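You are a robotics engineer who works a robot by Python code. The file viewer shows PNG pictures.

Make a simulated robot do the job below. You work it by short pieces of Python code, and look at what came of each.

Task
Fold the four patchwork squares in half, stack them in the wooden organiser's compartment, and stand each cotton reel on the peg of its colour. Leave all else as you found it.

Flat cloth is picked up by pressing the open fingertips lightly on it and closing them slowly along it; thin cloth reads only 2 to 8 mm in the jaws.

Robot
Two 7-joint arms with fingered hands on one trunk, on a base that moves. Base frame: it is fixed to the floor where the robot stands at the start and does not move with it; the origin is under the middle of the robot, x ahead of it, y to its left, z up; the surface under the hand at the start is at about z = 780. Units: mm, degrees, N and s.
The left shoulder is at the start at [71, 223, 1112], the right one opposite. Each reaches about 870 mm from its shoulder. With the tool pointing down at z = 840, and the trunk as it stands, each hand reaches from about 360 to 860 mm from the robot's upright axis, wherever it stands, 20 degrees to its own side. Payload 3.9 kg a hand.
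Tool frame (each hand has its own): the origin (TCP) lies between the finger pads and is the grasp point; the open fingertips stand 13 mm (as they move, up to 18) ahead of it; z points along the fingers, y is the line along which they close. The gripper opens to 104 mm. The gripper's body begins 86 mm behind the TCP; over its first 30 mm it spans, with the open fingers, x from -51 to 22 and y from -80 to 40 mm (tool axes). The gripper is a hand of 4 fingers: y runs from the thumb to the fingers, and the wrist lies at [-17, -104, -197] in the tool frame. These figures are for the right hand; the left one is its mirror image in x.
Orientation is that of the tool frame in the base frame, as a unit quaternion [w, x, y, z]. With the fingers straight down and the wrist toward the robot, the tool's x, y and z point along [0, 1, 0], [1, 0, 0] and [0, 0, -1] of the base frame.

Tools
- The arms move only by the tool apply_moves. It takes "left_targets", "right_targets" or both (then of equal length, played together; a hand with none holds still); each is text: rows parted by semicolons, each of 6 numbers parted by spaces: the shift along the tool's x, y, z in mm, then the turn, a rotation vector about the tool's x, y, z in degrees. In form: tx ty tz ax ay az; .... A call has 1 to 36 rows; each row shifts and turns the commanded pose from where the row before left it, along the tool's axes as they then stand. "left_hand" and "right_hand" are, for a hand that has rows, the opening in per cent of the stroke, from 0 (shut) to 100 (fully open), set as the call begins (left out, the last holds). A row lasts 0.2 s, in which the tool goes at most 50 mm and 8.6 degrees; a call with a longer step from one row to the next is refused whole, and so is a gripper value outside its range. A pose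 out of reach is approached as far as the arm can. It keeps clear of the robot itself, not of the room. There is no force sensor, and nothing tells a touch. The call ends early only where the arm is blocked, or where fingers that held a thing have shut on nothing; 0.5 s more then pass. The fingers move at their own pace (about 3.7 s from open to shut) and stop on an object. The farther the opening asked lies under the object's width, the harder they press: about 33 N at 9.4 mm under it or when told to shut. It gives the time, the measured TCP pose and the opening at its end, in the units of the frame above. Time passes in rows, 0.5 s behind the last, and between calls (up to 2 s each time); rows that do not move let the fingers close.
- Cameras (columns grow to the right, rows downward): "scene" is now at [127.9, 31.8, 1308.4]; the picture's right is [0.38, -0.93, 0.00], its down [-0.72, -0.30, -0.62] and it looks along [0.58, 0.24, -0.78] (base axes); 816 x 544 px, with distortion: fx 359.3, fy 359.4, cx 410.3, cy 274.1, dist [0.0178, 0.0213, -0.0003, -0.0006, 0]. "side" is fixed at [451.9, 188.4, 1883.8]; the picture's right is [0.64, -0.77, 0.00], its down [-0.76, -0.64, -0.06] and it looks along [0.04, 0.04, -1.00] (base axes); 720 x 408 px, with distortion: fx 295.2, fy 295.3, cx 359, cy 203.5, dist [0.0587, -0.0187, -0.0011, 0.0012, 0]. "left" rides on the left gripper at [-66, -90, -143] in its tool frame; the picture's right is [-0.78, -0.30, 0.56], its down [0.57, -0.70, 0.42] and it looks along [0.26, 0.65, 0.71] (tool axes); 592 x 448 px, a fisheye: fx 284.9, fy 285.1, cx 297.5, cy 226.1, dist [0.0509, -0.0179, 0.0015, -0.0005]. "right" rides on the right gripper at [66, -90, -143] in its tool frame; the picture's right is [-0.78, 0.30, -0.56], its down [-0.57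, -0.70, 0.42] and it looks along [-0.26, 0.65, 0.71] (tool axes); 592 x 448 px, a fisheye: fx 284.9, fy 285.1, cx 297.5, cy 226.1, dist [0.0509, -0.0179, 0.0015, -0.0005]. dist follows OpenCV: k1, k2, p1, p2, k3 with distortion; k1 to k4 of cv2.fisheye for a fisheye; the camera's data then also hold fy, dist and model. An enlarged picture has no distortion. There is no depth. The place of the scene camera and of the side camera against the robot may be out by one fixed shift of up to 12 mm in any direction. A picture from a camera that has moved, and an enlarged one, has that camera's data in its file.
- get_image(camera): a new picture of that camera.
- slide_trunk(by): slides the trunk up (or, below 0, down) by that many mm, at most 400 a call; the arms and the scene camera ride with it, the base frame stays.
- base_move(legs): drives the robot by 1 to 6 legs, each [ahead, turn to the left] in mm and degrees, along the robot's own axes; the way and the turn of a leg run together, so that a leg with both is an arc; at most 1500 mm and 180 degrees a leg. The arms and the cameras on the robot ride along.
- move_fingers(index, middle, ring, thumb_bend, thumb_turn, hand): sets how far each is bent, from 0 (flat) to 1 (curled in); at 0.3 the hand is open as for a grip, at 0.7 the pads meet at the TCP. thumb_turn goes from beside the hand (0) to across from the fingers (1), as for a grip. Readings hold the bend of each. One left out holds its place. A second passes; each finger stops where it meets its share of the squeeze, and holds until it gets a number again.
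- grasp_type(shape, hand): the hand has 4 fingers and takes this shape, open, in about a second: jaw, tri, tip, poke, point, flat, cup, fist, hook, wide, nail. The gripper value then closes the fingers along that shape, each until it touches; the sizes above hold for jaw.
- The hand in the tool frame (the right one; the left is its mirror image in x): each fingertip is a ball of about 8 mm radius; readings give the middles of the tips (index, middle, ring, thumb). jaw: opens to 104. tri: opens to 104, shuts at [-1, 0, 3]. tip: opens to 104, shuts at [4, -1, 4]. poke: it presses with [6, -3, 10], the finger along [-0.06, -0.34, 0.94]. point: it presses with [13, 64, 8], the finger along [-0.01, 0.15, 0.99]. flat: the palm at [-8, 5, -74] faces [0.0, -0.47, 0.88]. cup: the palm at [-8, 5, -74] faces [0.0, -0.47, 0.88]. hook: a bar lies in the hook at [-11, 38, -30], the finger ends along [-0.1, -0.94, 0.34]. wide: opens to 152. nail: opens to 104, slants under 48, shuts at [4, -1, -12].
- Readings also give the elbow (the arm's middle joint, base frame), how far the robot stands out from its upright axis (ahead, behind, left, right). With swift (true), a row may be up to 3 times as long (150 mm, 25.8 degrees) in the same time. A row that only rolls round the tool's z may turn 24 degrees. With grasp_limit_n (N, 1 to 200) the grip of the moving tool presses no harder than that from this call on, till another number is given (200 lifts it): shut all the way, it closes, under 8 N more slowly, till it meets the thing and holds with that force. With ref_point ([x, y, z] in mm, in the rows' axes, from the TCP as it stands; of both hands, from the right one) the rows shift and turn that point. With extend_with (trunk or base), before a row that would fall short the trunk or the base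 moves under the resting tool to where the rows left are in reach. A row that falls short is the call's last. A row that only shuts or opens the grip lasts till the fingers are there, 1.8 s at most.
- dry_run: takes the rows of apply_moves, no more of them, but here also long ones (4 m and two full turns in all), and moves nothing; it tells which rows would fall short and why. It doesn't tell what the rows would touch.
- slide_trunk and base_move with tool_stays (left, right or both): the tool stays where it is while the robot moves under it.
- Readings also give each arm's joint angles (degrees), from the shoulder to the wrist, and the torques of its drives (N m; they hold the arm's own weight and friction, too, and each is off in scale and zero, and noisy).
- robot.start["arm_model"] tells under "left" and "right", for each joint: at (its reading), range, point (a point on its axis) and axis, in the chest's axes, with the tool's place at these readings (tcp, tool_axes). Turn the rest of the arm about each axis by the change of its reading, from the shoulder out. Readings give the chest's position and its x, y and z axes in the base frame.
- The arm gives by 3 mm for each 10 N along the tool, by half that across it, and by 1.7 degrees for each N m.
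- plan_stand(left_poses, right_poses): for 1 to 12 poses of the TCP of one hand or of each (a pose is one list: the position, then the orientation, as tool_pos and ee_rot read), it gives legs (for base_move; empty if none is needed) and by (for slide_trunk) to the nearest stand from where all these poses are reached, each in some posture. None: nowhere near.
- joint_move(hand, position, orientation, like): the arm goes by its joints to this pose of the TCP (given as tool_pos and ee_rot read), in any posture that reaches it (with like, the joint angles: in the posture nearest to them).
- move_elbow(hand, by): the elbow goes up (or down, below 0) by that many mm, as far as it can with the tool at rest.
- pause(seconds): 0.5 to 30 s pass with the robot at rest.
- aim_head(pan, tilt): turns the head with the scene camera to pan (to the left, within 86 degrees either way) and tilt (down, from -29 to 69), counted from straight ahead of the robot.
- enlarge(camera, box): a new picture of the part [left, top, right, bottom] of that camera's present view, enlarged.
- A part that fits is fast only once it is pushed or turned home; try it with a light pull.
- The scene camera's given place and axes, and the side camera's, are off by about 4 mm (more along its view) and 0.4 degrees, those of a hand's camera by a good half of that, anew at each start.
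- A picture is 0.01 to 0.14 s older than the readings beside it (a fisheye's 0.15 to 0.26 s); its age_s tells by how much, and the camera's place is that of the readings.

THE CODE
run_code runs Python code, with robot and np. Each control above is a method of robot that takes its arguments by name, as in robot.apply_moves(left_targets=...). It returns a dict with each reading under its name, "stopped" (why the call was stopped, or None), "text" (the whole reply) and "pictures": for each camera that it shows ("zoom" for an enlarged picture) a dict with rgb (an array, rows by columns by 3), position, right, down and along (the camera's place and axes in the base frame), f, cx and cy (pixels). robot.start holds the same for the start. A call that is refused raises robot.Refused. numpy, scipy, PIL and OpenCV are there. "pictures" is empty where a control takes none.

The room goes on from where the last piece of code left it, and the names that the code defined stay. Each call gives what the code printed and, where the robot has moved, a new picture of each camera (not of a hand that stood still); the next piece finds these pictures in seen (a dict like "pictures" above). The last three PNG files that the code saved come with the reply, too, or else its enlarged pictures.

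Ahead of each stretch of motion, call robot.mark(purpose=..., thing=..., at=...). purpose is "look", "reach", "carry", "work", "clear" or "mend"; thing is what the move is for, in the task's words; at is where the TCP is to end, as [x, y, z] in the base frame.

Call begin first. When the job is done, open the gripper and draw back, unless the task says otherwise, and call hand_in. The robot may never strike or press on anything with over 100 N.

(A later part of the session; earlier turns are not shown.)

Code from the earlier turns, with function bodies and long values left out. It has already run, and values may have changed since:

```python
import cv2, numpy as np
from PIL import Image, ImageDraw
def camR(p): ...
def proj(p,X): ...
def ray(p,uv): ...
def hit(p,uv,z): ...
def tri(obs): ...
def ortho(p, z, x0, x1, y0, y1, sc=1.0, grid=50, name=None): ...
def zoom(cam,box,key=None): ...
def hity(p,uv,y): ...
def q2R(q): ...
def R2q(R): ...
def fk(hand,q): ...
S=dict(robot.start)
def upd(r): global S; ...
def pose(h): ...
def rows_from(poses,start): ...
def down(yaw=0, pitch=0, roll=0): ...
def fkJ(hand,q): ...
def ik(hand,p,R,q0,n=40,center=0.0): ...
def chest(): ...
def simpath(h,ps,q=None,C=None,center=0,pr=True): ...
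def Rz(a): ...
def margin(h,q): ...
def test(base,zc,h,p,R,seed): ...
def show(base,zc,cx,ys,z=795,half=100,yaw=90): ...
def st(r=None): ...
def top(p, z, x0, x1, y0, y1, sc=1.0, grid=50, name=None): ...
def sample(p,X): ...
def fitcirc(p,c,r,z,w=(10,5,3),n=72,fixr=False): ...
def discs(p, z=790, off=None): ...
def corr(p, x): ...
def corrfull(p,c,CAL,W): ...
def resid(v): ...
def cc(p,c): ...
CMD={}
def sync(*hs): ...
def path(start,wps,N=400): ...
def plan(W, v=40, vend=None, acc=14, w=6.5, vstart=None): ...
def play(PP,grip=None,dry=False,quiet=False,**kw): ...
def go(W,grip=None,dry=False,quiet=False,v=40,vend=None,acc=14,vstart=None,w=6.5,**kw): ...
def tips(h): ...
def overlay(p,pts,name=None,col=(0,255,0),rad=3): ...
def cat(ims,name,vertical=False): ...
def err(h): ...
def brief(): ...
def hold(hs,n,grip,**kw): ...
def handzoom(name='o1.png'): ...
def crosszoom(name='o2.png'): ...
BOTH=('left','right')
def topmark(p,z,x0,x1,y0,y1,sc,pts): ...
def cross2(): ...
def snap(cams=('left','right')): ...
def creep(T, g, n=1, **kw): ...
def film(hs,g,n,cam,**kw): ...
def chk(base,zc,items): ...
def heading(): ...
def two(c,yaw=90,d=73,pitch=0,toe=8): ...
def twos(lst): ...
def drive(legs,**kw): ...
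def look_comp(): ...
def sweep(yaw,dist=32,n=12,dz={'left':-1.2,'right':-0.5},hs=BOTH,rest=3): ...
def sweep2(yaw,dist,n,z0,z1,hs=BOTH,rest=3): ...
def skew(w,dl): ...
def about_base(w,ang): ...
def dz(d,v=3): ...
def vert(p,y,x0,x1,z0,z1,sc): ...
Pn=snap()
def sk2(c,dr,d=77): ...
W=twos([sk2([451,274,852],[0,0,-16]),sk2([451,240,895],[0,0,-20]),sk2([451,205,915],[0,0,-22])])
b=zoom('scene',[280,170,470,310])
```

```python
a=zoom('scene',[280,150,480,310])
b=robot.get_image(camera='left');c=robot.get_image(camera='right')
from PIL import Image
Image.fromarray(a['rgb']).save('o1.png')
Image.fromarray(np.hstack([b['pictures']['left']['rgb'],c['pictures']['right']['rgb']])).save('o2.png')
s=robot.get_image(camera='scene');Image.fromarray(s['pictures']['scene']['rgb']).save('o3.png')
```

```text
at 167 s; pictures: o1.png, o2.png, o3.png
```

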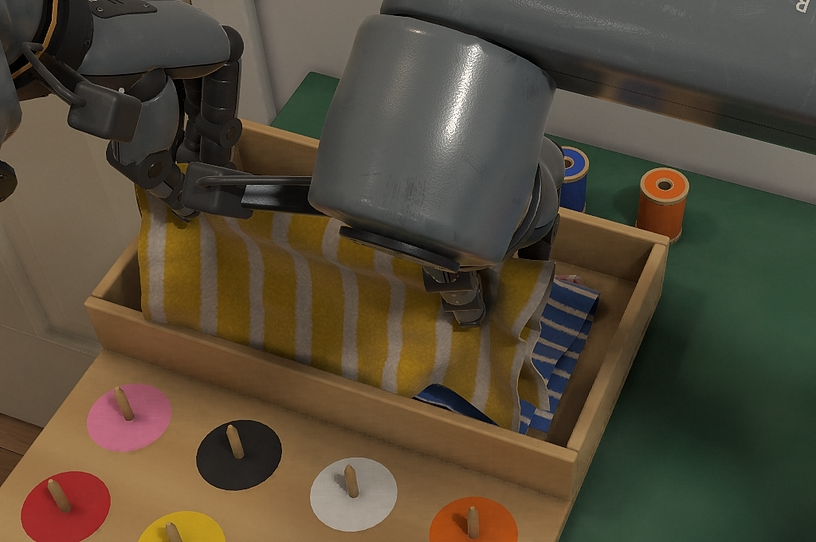

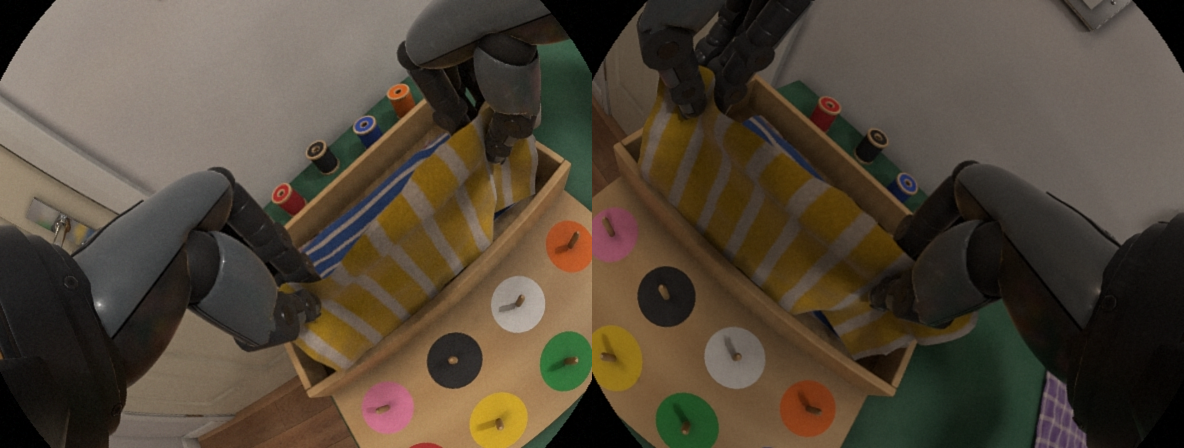

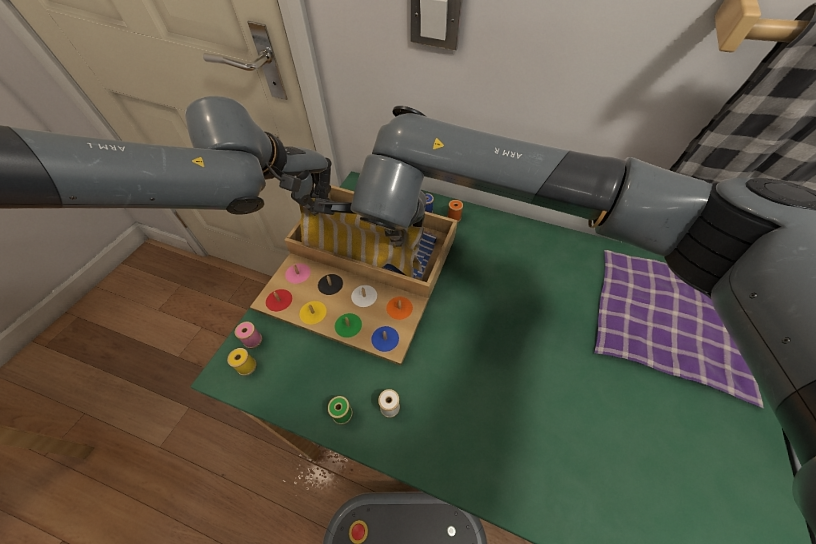

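```python
robot.mark(purpose='carry',thing='yellow patchwork square',at=[528,266,815])
RL,RR=CMD['left'][1],CMD['right'][1]
W={'left':[(np.array([372.5,232,893.]),RL),(np.array([372.5,256,864.]),RL)],'right':[(np.array([528,223,868.]),RR),(np.array([528,241,845.]),RR)]}
go(W,v=16,vend=6)
a=zoom('scene',[280,150,480,310]);Image.fromarray(a['rgb']).save('o1.png')
b=robot.get_image(camera='left');c=robot.get_image(camera='right')
Image.fromarray(np.hstack([b['pictures']['left']['rgb'],c['pictures']['right']['rgb']])).save('o2.png')
```

```text
t 168.1 stopped None base [745.3, -323.1, 111.3] chest [744.5, -325.6, 1202.2]
  left [372.9, 255.8, 864.2] z [0.0, -0.0, -1.0] yaw 81.9 w 0.0 elb [272.9, -152.1, 1221.0] q [81.5, 53.9, -104.7, 89.5, 64.9, -24.2, 43.7]
  right [528.7, 239.4, 845.4] z [0.0, -0.0, -1.0] yaw 97.9 w 0.0 elb [894.1, 112.2, 1121.0] q [64.8, 32.7, -68.9, 82.3, -144.3, 75.9, -99.4]
  err left [ 0.4 -0.2  0.2] tips [[-6.9, 0.7, 3.0], [10.7, -1.7, 2.7], [28.8, -0.5, 1.5], [0.1, -12.6, 0.6]]
  err right [ 0.7 -1.6  0.4] tips [[6.2, 2.5, 4.4], [-11.7, 3.8, 5.5], [-30.1, 0.1, 0.8], [-2.0, -7.5, 2.8]]
at 168 s; pictures: scene, right, left, side, o1.png, o2.png
```

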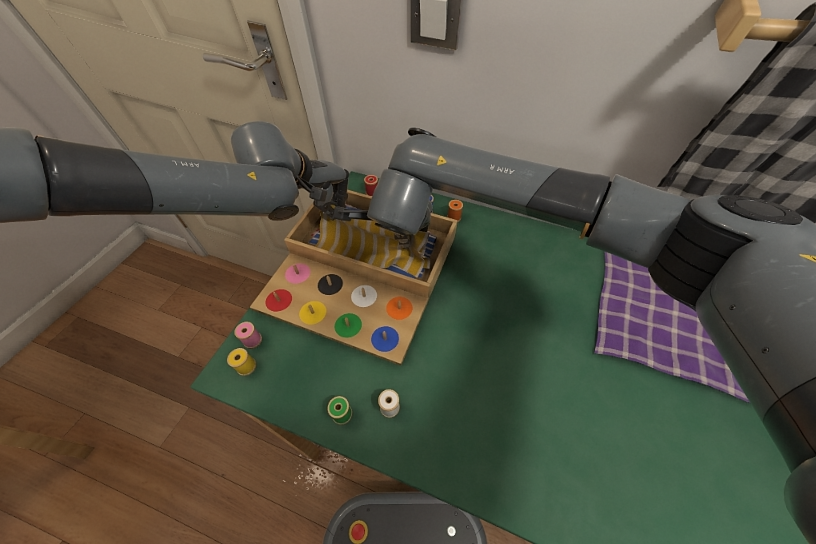

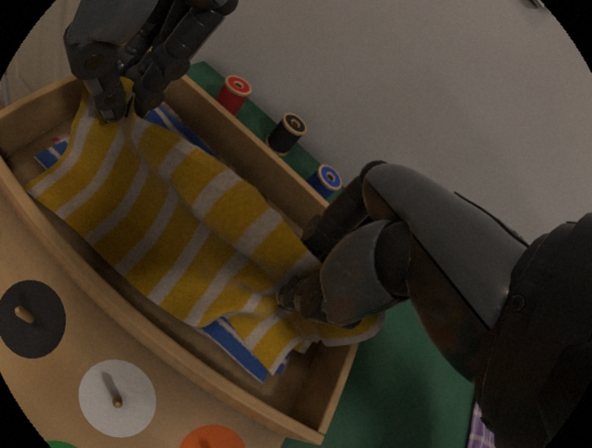

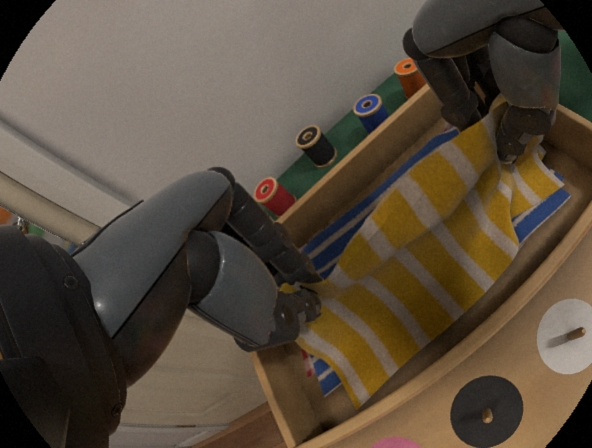

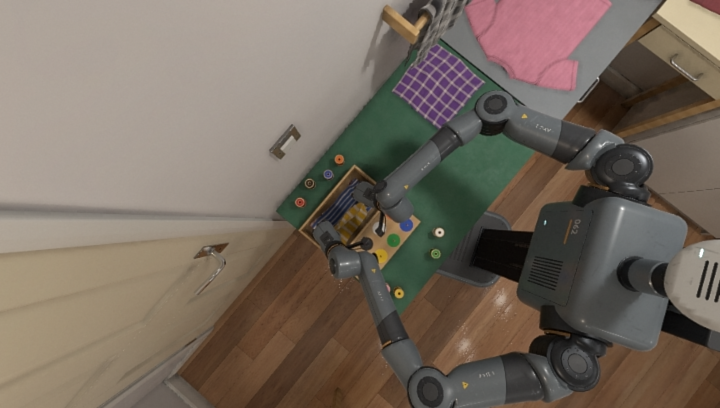

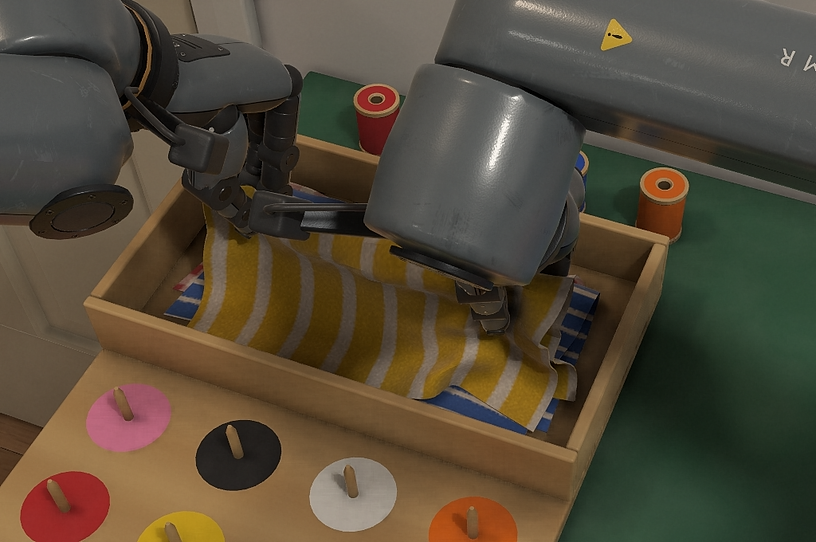

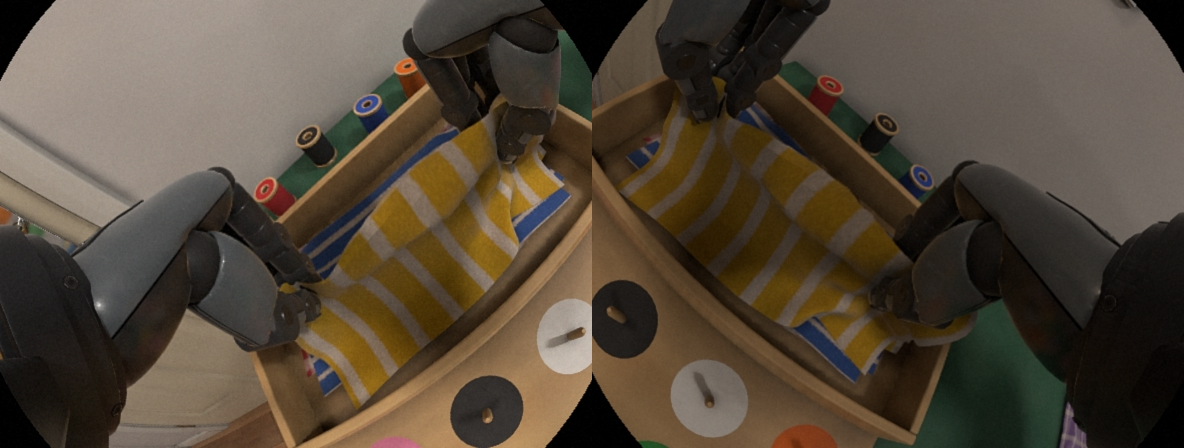

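```python
W={'left':[(np.array([372.5,275,844.]),RL),(np.array([372.,286,828.]),RL)],'right':[(np.array([528,256,829.]),RR),(np.array([528,265,816.]),RR)]}
go(W,v=12,vend=4)
a=zoom('scene',[280,150,480,310]);Image.fromarray(a['rgb']).save('o1.png')
b=robot.get_image(camera='left');c=robot.get_image(camera='right')
Image.fromarray(np.hstack([b['pictures']['left']['rgb'],c['pictures']['right']['rgb']])).save('o2.png')
top(cc(a,'scene'),800,280,620,140,360,2.6,name='o3.png');brief()
```

```text
t 169.6 stopped None base [745.3, -323.1, 111.3] chest [744.4, -326.0, 1202.2]
  left [372.4, 285.6, 828.0] z [0.0, -0.0, -1.0] yaw 81.9 w 0.0 elb [298.9, -122.8, 1193.2] q [78.8, 44.7, -104.8, 76.6, 71.4, -21.4, 37.0]
  right [528.2, 262.5, 816.1] z [0.0, -0.0, -1.0] yaw 97.9 w 0.0 elb [884.9, 107.8, 1111.1] q [63.7, 30.2, -69.8, 74.6, -145.2, 70.3, -101.6]
  err left [ 0.4 -0.4  0. ] tips [[-6.9, 0.7, 3.0], [10.7, -1.7, 2.7], [28.8, -0.5, 1.5], [0.1, -12.6, 0.6]]
  err right [ 0.2 -2.5  0.1] tips [[6.2, 2.5, 4.4], [-11.7, 3.8, 5.5], [-30.1, 0.1, 0.8], [-2.0, -7.5, 2.8]]
left cmd [372. 286. 828.] err [ 0.4 -0.4  0. ] w 0.0 bend [0.71, 0.73, 0.72, 0.63, 1.0] tq [18.71, 6.39, 8.16, -1.77, -0.83, 0.43, 0.01] tipz [3.0, 2.7, 1.5, 0.6]
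right cmd [528. 265. 816.] err [ 0.2 -2.5  0.1] w 0.0 bend [0.7, 0.7, 0.72, 0.7, 1.0] tq [17.98, 4.15, 7.39, 2.09, -0.09, -0.06, 0.06] tipz [4.4, 5.5, 0.8, 2.8]
at 170 s; pictures: scene, right, left, side, o1.png, o2.png, o3.png
```

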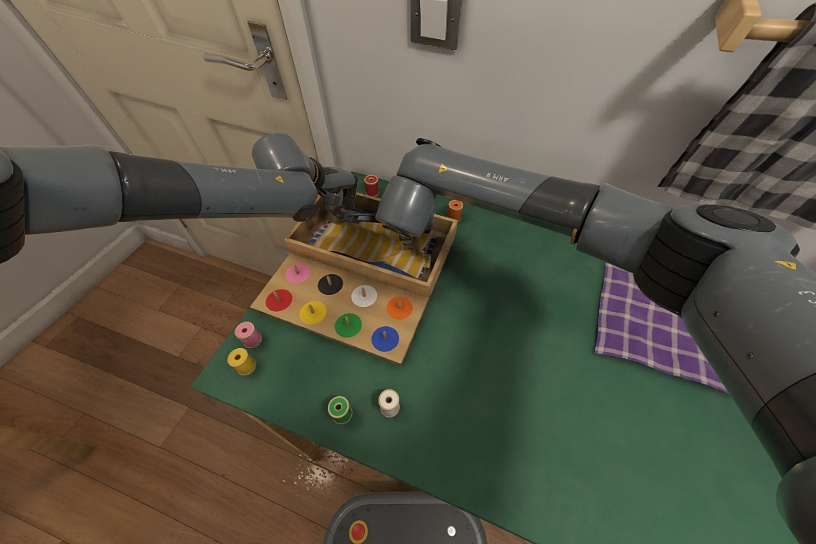

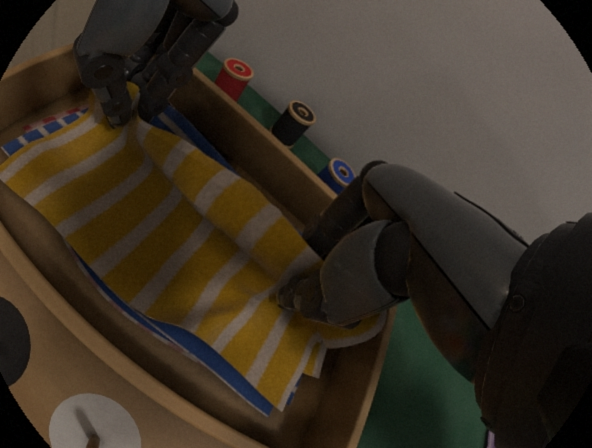

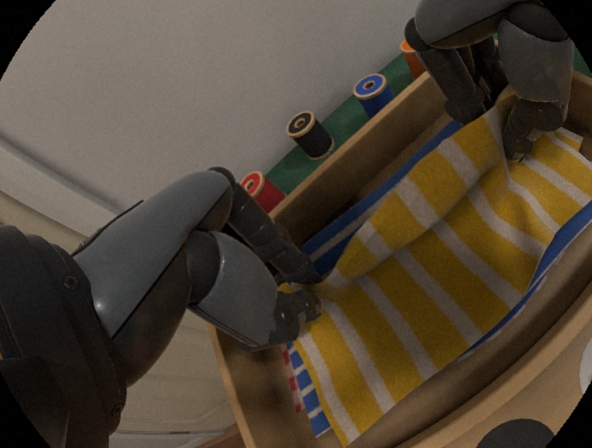

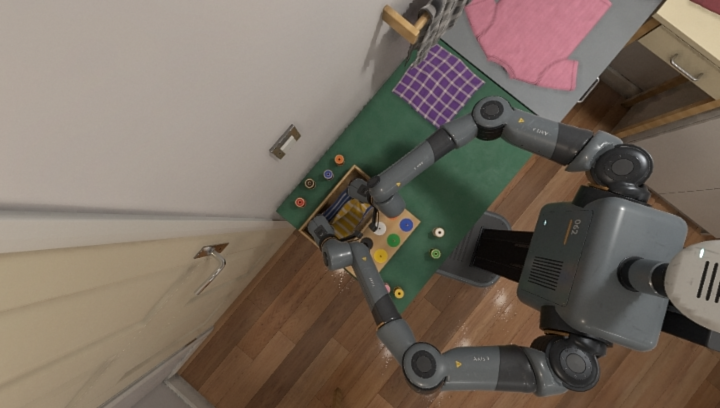

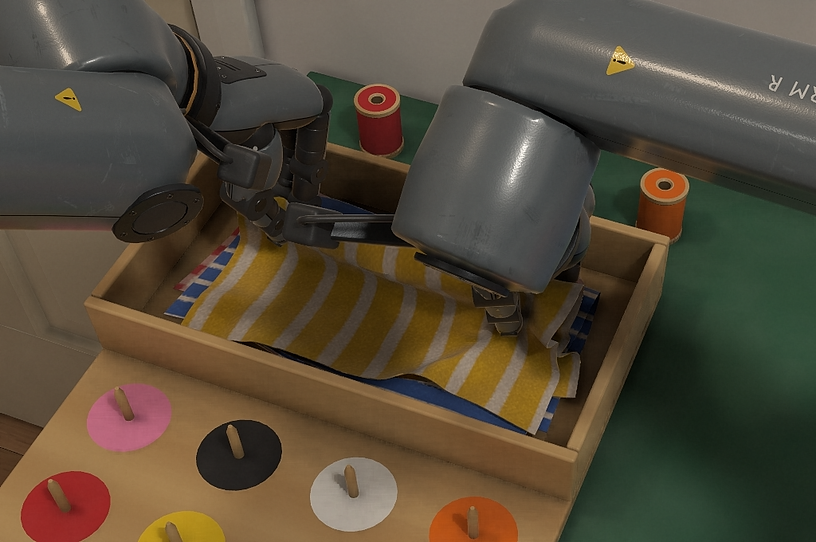

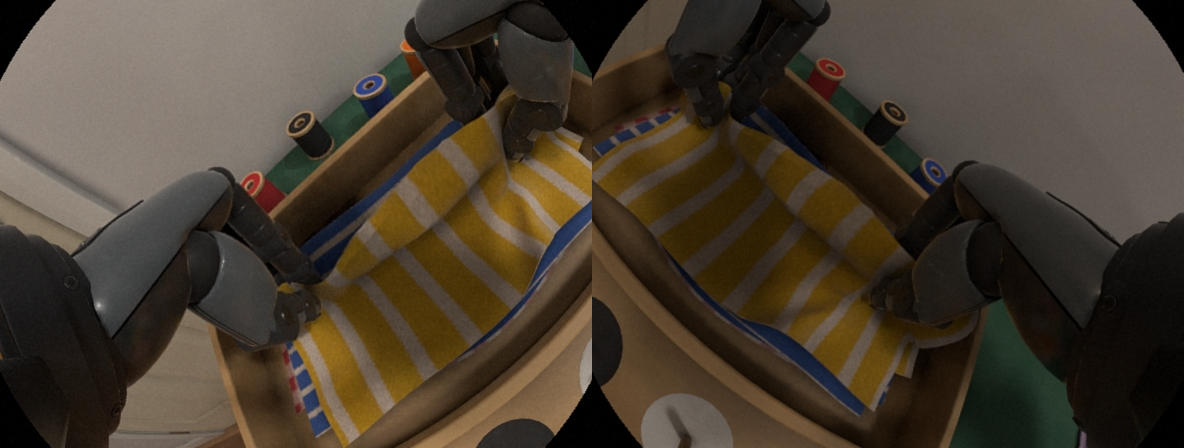

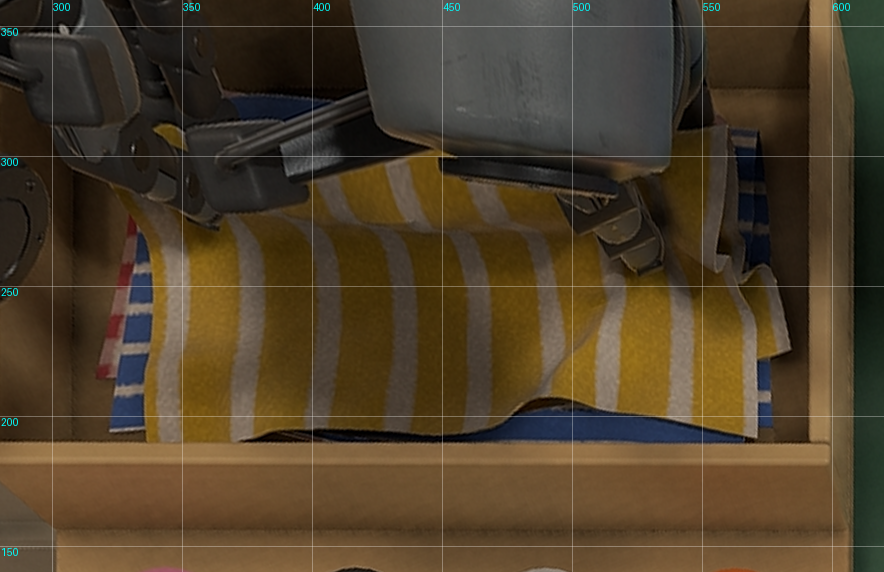

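```python
a=zoom('scene',[395,215,455,290]);Image.fromarray(a['rgb']).save('o1.png')
b=zoom('right',[220,270,400,430]);Image.fromarray(b['rgb']).save('o2.png')
c=zoom('left',[440,70,592,290]);Image.fromarray(c['rgb']).save('o3.png')
```

```text
at 170 s; pictures: o1.png, o2.png, o3.png
```

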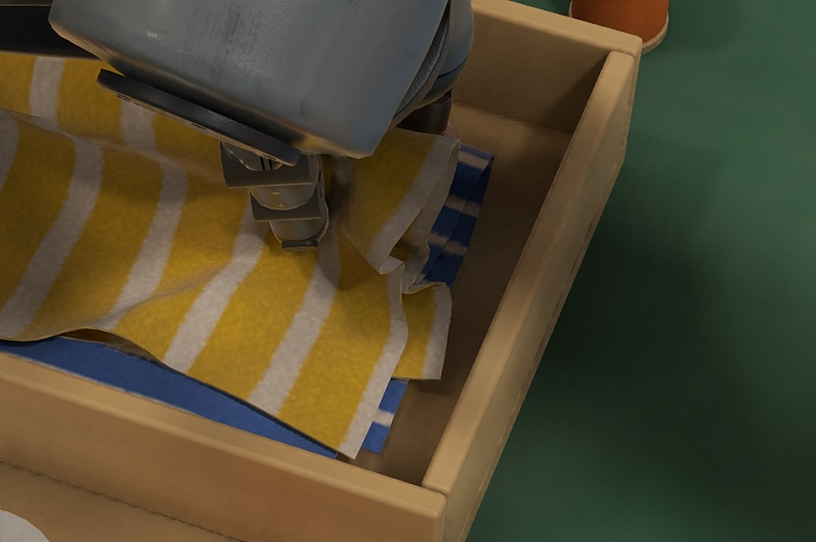

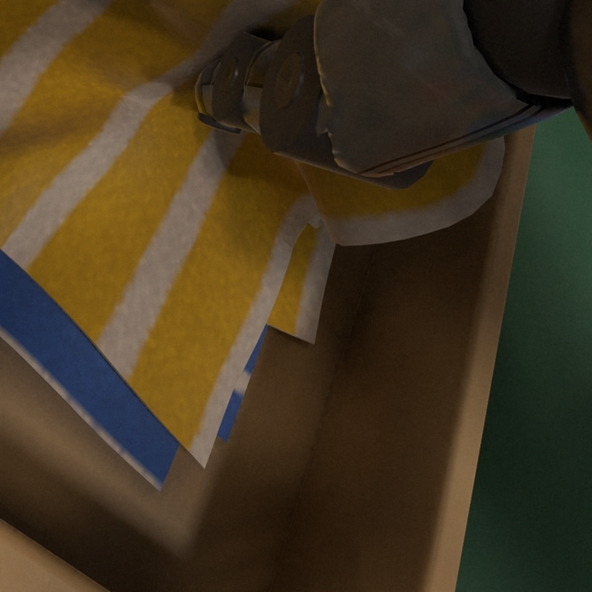

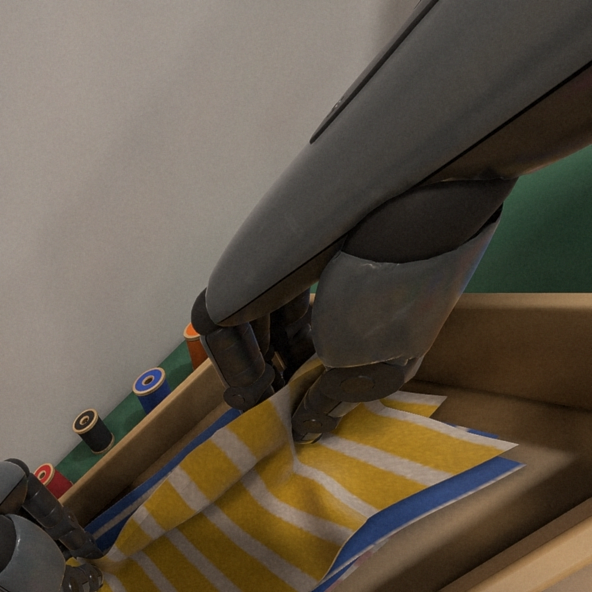

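```python
robot.mark(purpose='mend',thing='yellow patchwork square',at=[543,250,824])
p0=CMD['right'][0]
PP=[]
n=11
for k in range(1,n+1):
    f=k/n
    s=np.clip((k-2)/(n-2),0,1); s=s*s*(3-2*s)
    PP.append((p0+np.array([15*s,-15*f,8*min(1,k/4)]),down(98+5*s)))
play({'right':PP},grip=60)
a=zoom('scene',[375,200,465,295]);Image.fromarray(a['rgb']).save('o1.png')
b=zoom('right',[170,210,410,440]);c=zoom('left',[400,50,592,290])
cat([b['rgb'],c['rgb']],'o2.png')
top(cc(a,'scene'),800,440,620,160,340,4,name='o3.png');brief()
```

```text
t 172.3 stopped None base [745.3, -323.1, 111.3] chest [744.3, -326.0, 1203.0]
  left [372.2, 285.4, 828.1] z [0.0, -0.0, -1.0] yaw 81.9 w 0.0 elb [298.9, -122.8, 1193.2] q [78.7, 44.7, -104.8, 76.6, 71.2, -21.4, 37.2]
  right [543.8, 248.1, 824.0] z [-0.0, -0.0, -1.0] yaw 103.1 w 62.4 elb [914.0, 109.9, 1113.8] q [62.0, 35.5, -69.5, 82.6, -144.8, 69.2, -104.3]
  err right [ 0.8 -1.9  0. ] tips [[10.3, 38.1, 3.3], [-11.0, 39.4, 3.9], [-32.7, 39.0, 0.4], [0.1, -40.7, 3.3]]
Traceback (most recent call last):
  File "code87", line 12, in <module>
    cat([b['rgb'],c['rgb']],'o2.png')
    ~~~^^^^^^^^^^^^^^^^^^^^^^^^^^^^^^
  File "code23", line 13, in cat
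    im=Image.new('RGB',(sum(i.width for i in ims),max(i.height for i in ims)));x=0
                        ~~~^^^^^^^^^^^^^^^^^^^^^^
  File "code23", line 13, in <genexpr>
    im=Image.new('RGB',(sum(i.width for i in ims),max(i.height for i in ims)));x=0
                            ^^^^^^^
AttributeError: 'numpy.ndarray' object has no attribute 'width'
at 172 s; pictures: scene, right, side, o1.png
```

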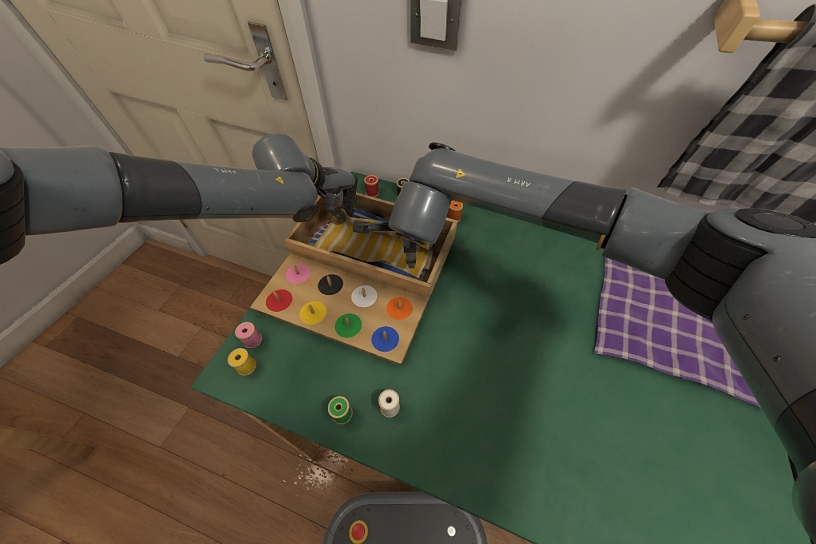

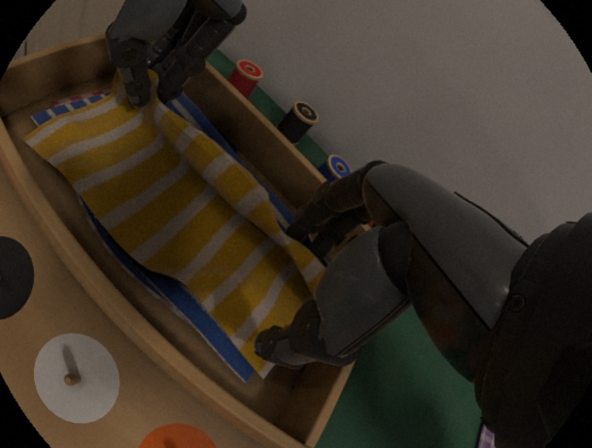

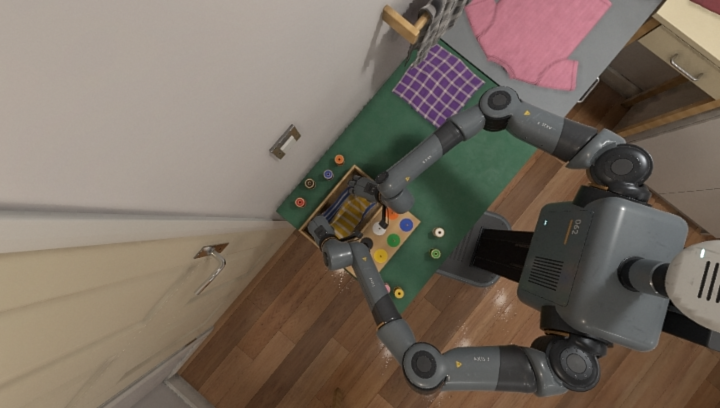

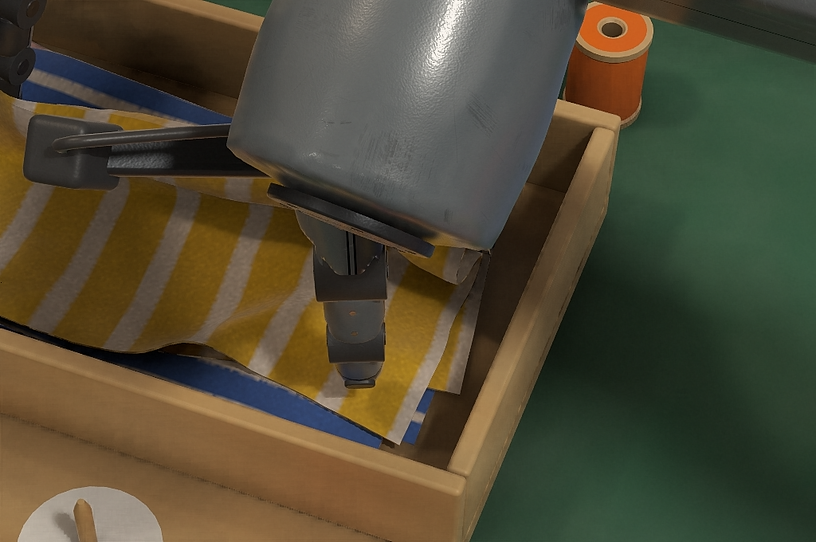

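```python
cat([Image.fromarray(b['rgb']),Image.fromarray(c['rgb'])],'o2.png')
top(cc(a,'scene'),800,440,620,160,340,4,name='o3.png');brief()
a2=zoom('scene',[405,225,445,280]);Image.fromarray(a2['rgb']).save('o1.png')
```

```text
left cmd [372. 286. 828.] err [ 0.2 -0.6  0.1] w 0.0 bend [0.71, 0.73, 0.72, 0.63, 1.0] tq [19.34, 5.91, 8.11, -1.66, -0.75, 0.56, -0.03] tipz [3.0, 2.7, 1.5, 0.6]
right cmd [543. 250. 824.] err [ 0.8 -1.9  0. ] w 62.4 bend [0.46, 0.46, 0.46, 0.47, 0.99] tq [16.59, 3.93, 8.45, 2.69, 0.0, -0.19, 0.14] tipz [3.3, 3.9, 0.4, 3.3]
at 172 s; pictures: o2.png, o3.png, o1.png
```

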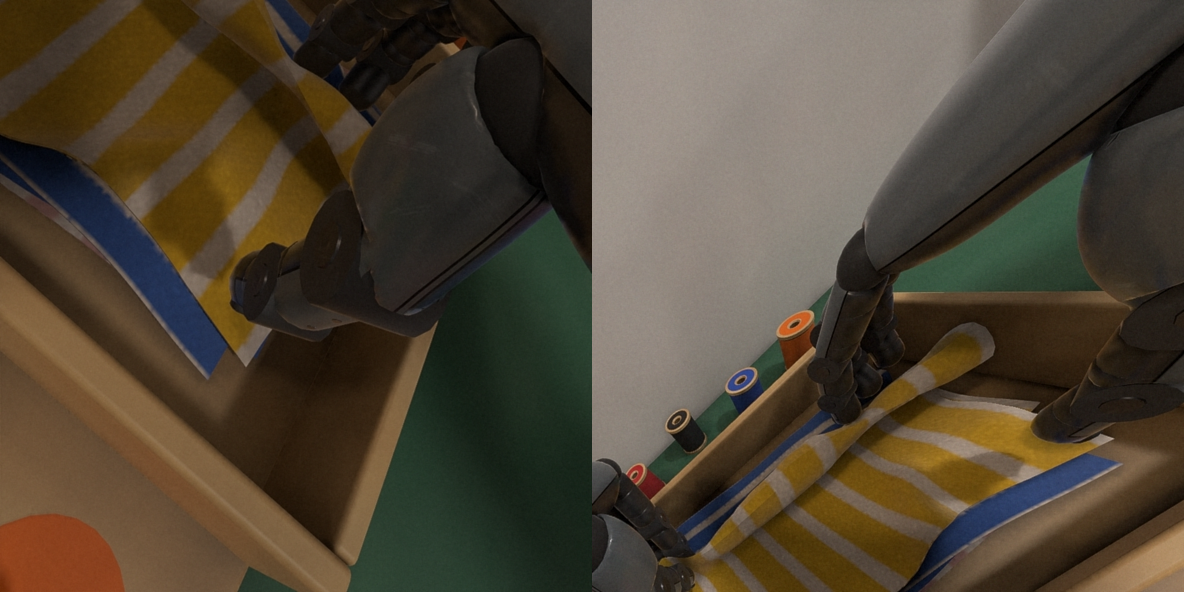

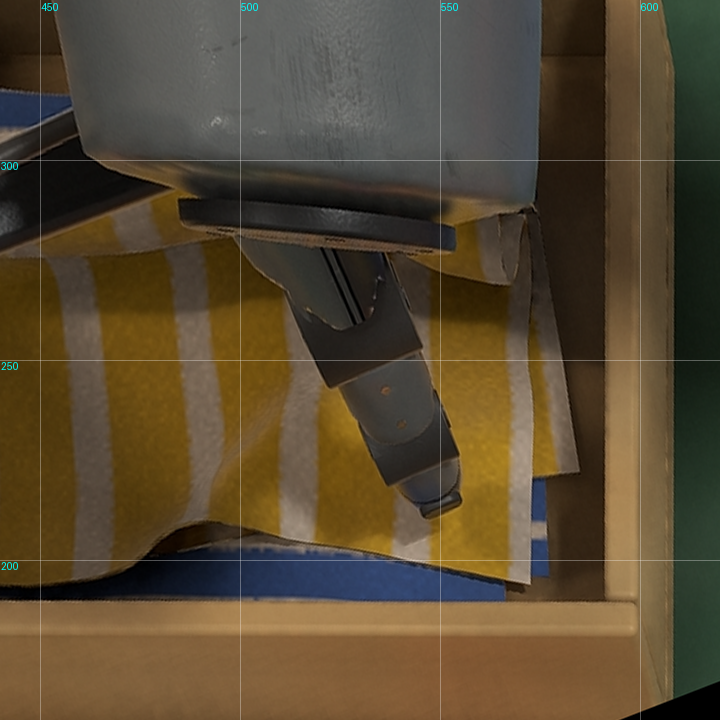

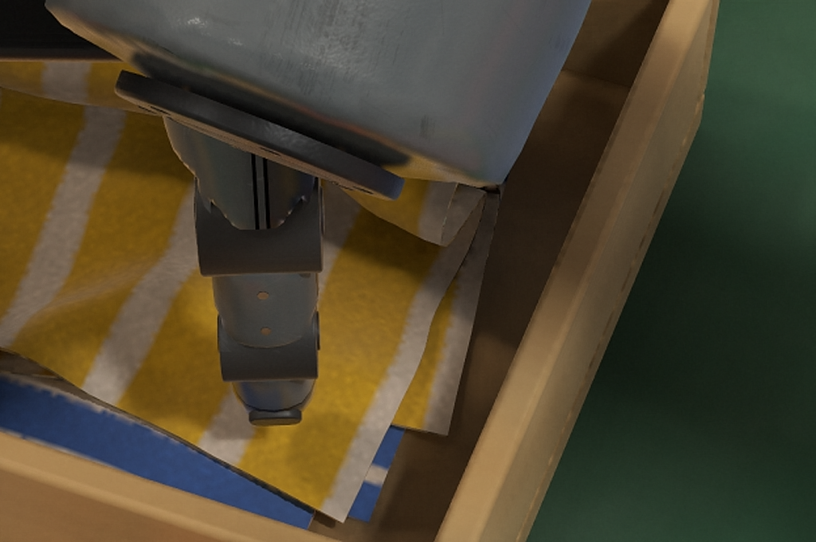

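```python
A2=cc(a2,'scene');B=cc(b,'right');C=cc(c,'left')
print('top corner',tri([(A2,(345,521)),(B,(246,366)),(C,(520,439))]))
print('top corner scene+right',tri([(A2,(345,521)),(B,(246,366))]))
print('lower corner',tri([(A2,(448,434)),(C,(445,402))]))
print('blue top corner',tri([(B,(207,379)),(C,(529,468))]))
print('loop tip',tri([(A2,(443,245)),(C,(400,345))]))
T=tips('right');print(T)
for t in T: print(proj(A2,t),proj(B,t),proj(C,t))
```

```text
top corner (array([572.4, 198.7, 794.7]), array([1.1, 1.1, 1.4]))
top corner scene+right (array([572.2, 197. , 796.7]), array([0.5, 0.5]))
lower corner (array([583.7, 230.1, 791.7]), array([1.6, 1.6]))
blue top corner (array([568.2, 190.4, 785.1]), array([0.2, 0.2]))
loop tip (array([574.1, 251.9, 828.3]), array([4., 4.]))
[[525.1 282.9 820.7]
 [545.6 289.  820.1]
 [566.8 293.5 823.5]
 [552.9 208.4 820.7]]
[[281.7  80.5]] [[311.8  64.2]] [[264.4 412.4]]
[[381.5  88.6]] [[354.8  93.3]] [[282.8 386.9]]
[[483.5  90. ]] [[401.9 120.9]] [[305.2 355.7]]
[[278.6 378.9]] [[257.4 283.2]] [[485.6 424.9]]
at 172 s; pictures: none, as the robot has not moved
```

```python
Rt=down(108,5)
th=np.array(S['right_fingertips'][3])
def tcp_for(tip_world,R,tip_tool): return np.array(tip_world,float)-R@np.array(tip_tool,float)
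p1=tcp_for([562.5,205.5,812],Rt,th);p2=tcp_for([562.5,205.5,805],Rt,th)
print(p1,p2)
go({'right':[(p1,Rt),(p2,Rt)]},v=6,vend=2)
brief();print(tips('right'))
a2=zoom('scene',[405,225,445,280]);Image.fromarray(a2['rgb']).save('o1.png')
b=zoom('right',[170,210,410,440]);c=zoom('left',[400,50,592,290])
cat([Image.fromarray(b['rgb']),Image.fromarray(c['rgb'])],'o2.png')
```

```text
[550.2 243.8 818.8] [550.2 243.8 811.8]
t 173.6 stopped None base [745.3, -323.1, 111.3] chest [744.4, -326.0, 1203.0]
  left [372.1, 285.4, 828.2] z [0.0, -0.0, -1.0] yaw 81.9 w 0.0 elb [298.9, -122.8, 1193.2] q [78.7, 44.7, -104.8, 76.6, 71.2, -21.4, 37.2]
  right [551.1, 242.3, 811.5] z [-0.03, 0.08, -1.0] yaw 107.8 w 62.4 elb [930.1, 108.0, 1110.7] q [60.2, 38.3, -72.1, 88.1, -151.2, 65.4, -101.9]
  err right [ 0.9 -1.5 -0.3] tips [[10.3, 38.1, 3.3], [-11.0, 39.4, 3.9], [-32.7, 39.0, 0.4], [0.1, -40.7, 3.3]]
left cmd [372. 286. 828.] err [ 0.1 -0.6  0.2] w 0.0 bend [0.71, 0.73, 0.72, 0.63, 1.0] tq [19.07, 5.69, 8.05, -1.95, -0.76, 0.57, 0.0] tipz [3.0, 2.7, 1.5, 0.6]
right cmd [550.2 243.8 811.8] err [ 0.9 -1.5 -0.3] w 62.4 bend [0.46, 0.46, 0.46, 0.47, 0.99] tq [16.72, 3.64, 8.06, 2.15, -0.18, -0.26, 0.07] tipz [3.3, 3.9, 0.4, 3.3]
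[[529.6 275.5 811.5]
 [549.4 283.4 810.9]
 [570.3 289.3 814.3]
 [563.3 203.9 804.7]]
at 174 s; pictures: scene, right, side, o1.png, o2.png
```

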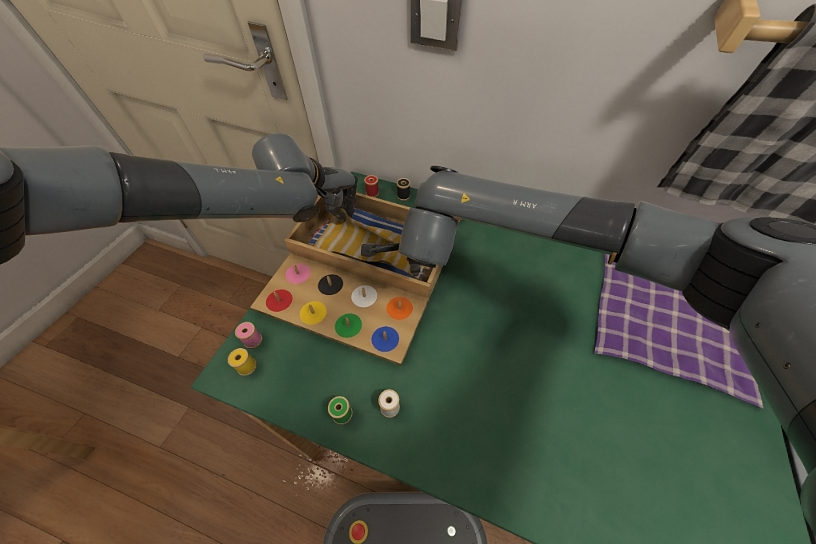

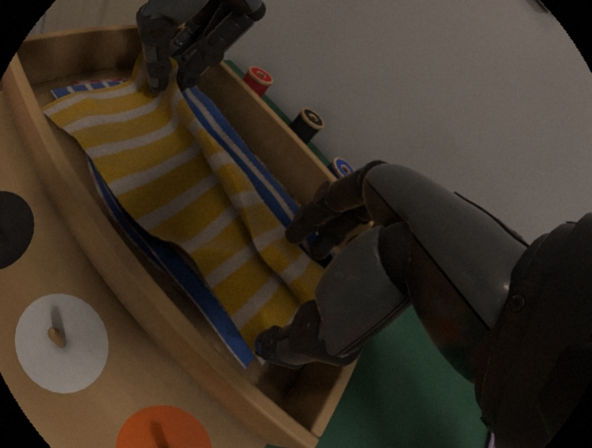

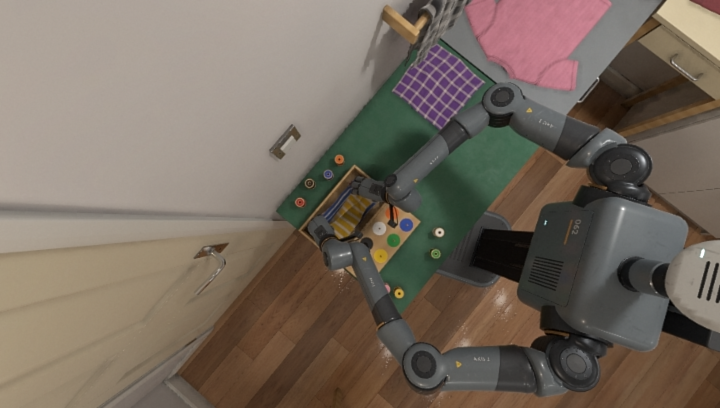

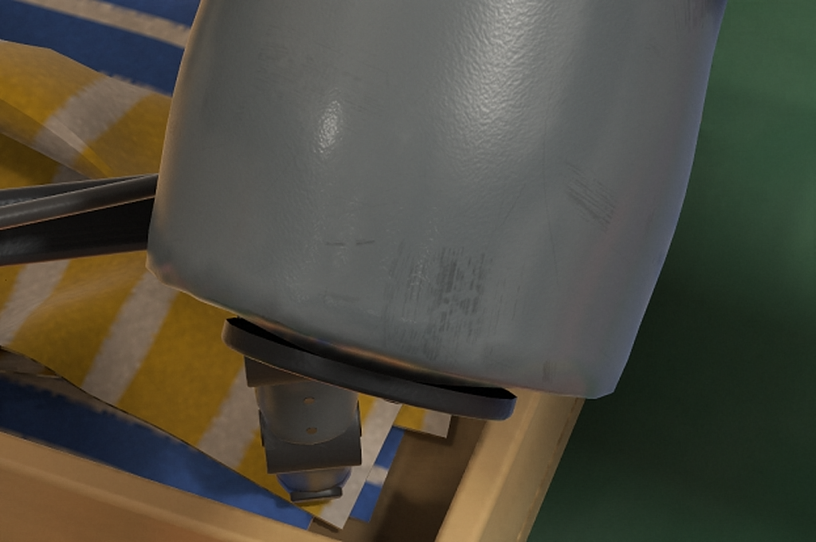

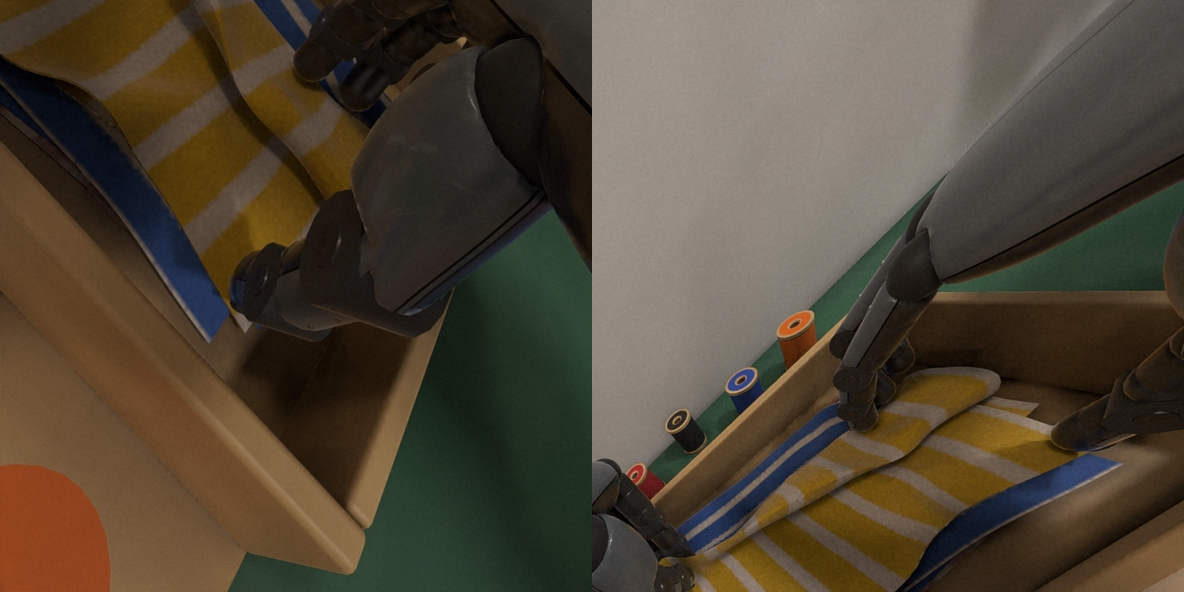

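```python
PP=[]
for (y,x,z,pt) in [(205.5,562.5,803,7),(205.5,562.5,801,9),(205.5,562.5,800,10),(207.5,563,800,11),(211,564,800,12),(215,565,800,13),(219,566,800,14),(223,567,800,15),(226,567.5,800.5,16)]:
    R_=down(108,pt);PP.append((tcp_for([x,y,z],R_,th),R_))
play({'right':PP})
brief();print(tips('right'))
a2=zoom('scene',[395,215,455,290]);Image.fromarray(a2['rgb']).save('o1.png')
b=zoom('right',[170,210,410,440]);c=zoom('left',[400,50,592,290])
cat([Image.fromarray(b['rgb']),Image.fromarray(c['rgb'])],'o2.png')
```

```text
t 175.9 stopped None base [745.3, -323.1, 111.3] chest [744.3, -325.9, 1203.1]
  left [372.0, 285.5, 828.2] z [0.0, -0.0, -1.0] yaw 81.9 w 0.0 elb [298.9, -122.8, 1193.2] q [78.7, 44.7, -104.8, 76.6, 71.2, -21.4, 37.1]
  right [556.6, 260.9, 814.8] z [-0.09, 0.26, -0.96] yaw 108.2 w 62.4 elb [935.0, 111.9, 1121.2] q [62.4, 40.2, -78.6, 92.4, -163.7, 64.5, -90.2]
  err right [ 0.8 -1.5 -0.1] tips [[10.3, 38.1, 3.3], [-11.0, 39.4, 3.9], [-32.7, 39.0, 0.4], [0.3, -40.4, 2.9]]
left cmd [372. 286. 828.] err [ 0.  -0.5  0.2] w 0.0 bend [0.71, 0.73, 0.72, 0.63, 1.0] tq [18.8, 5.34, 7.83, -1.93, -0.75, 0.64, -0.05] tipz [3.0, 2.7, 1.5, 0.6]
right cmd [555.8 262.4 814.9] err [ 0.8 -1.5 -0.1] w 62.4 bend [0.46, 0.46, 0.46, 0.47, 0.99] tq [16.94, 3.89, 7.97, 1.51, -0.32, -0.12, 0.04] tipz [3.3, 3.9, 0.4, 2.9]
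[[535.1 293.4 822. ]
 [554.8 301.4 821.7]
 [575.9 306.9 824.9]
 [568.2 224.6 801. ]]
at 176 s; pictures: scene, right, side, o1.png, o2.png
```

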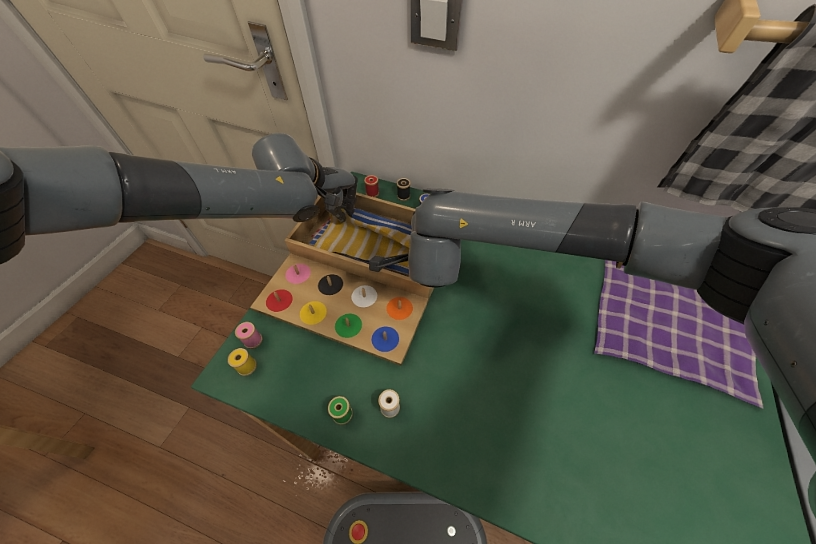

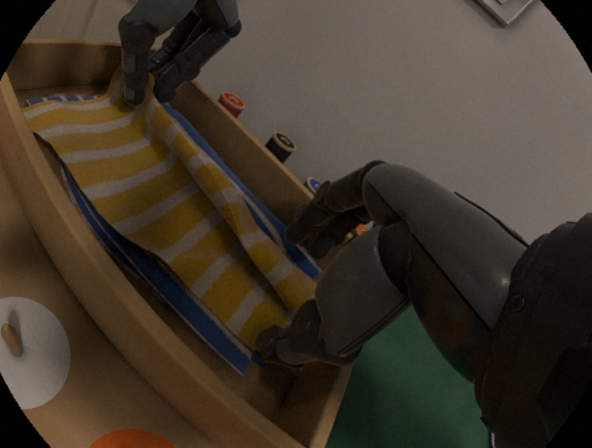

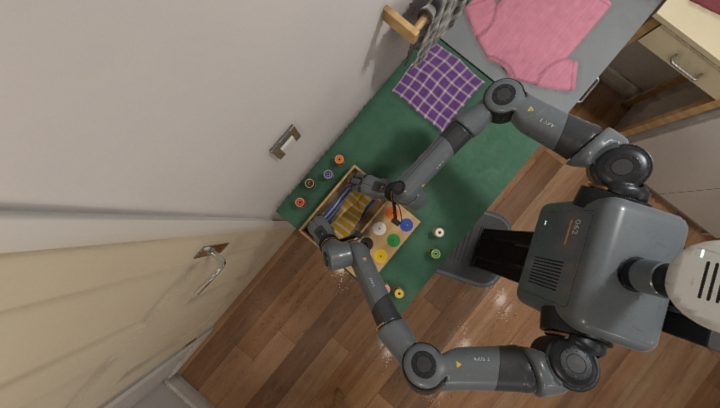

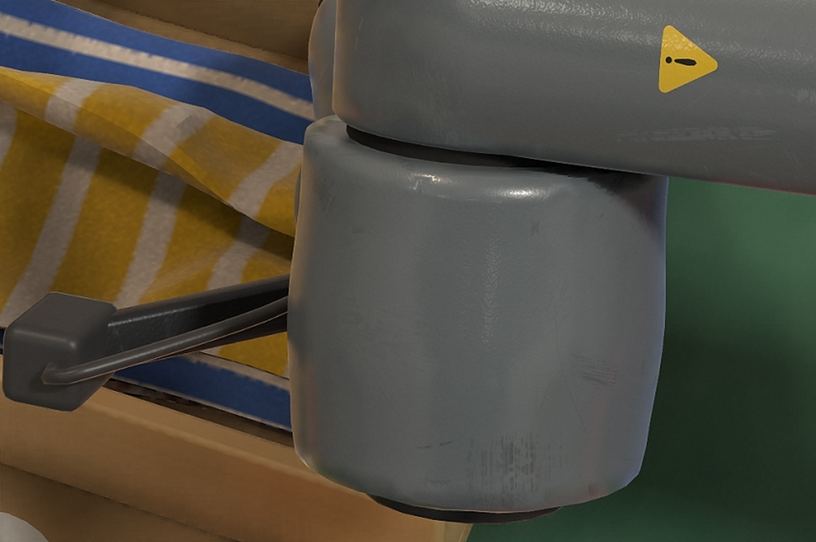

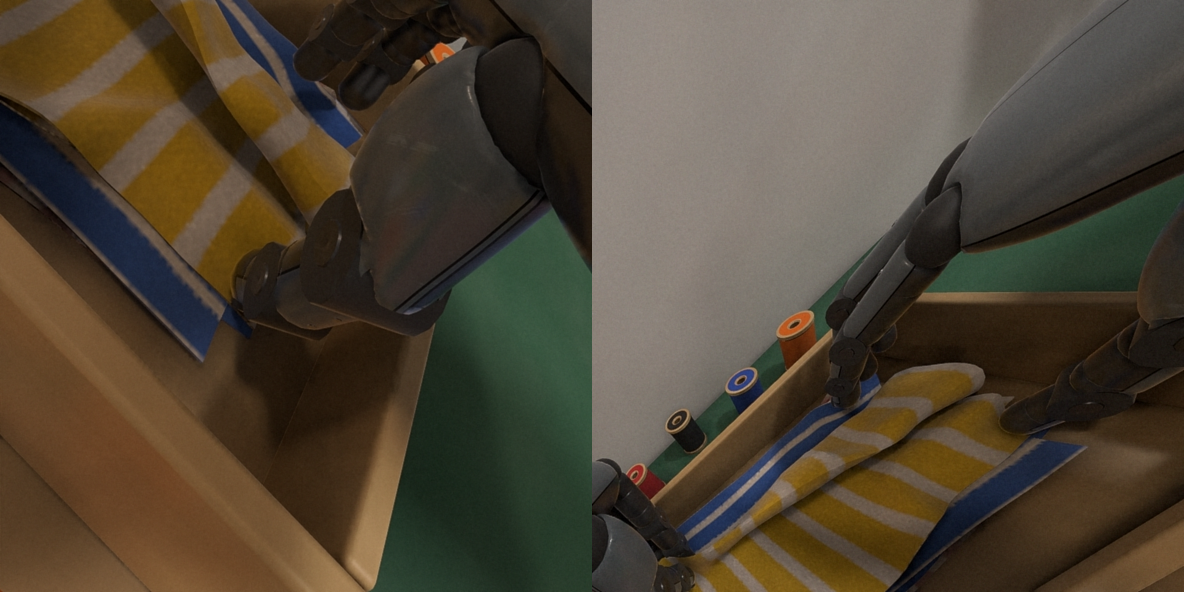

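```python
b=zoom('right',[220,280,330,390]);c=zoom('left',[480,170,580,270])
Image.fromarray(b['rgb']).save('o1.png');Image.fromarray(c['rgb']).save('o2.png')
s=zoom('side',[335,160,405,230]);Image.fromarray(s['rgb']).save('o3.png')
```

```text
at 176 s; pictures: o1.png, o2.png, o3.png
```

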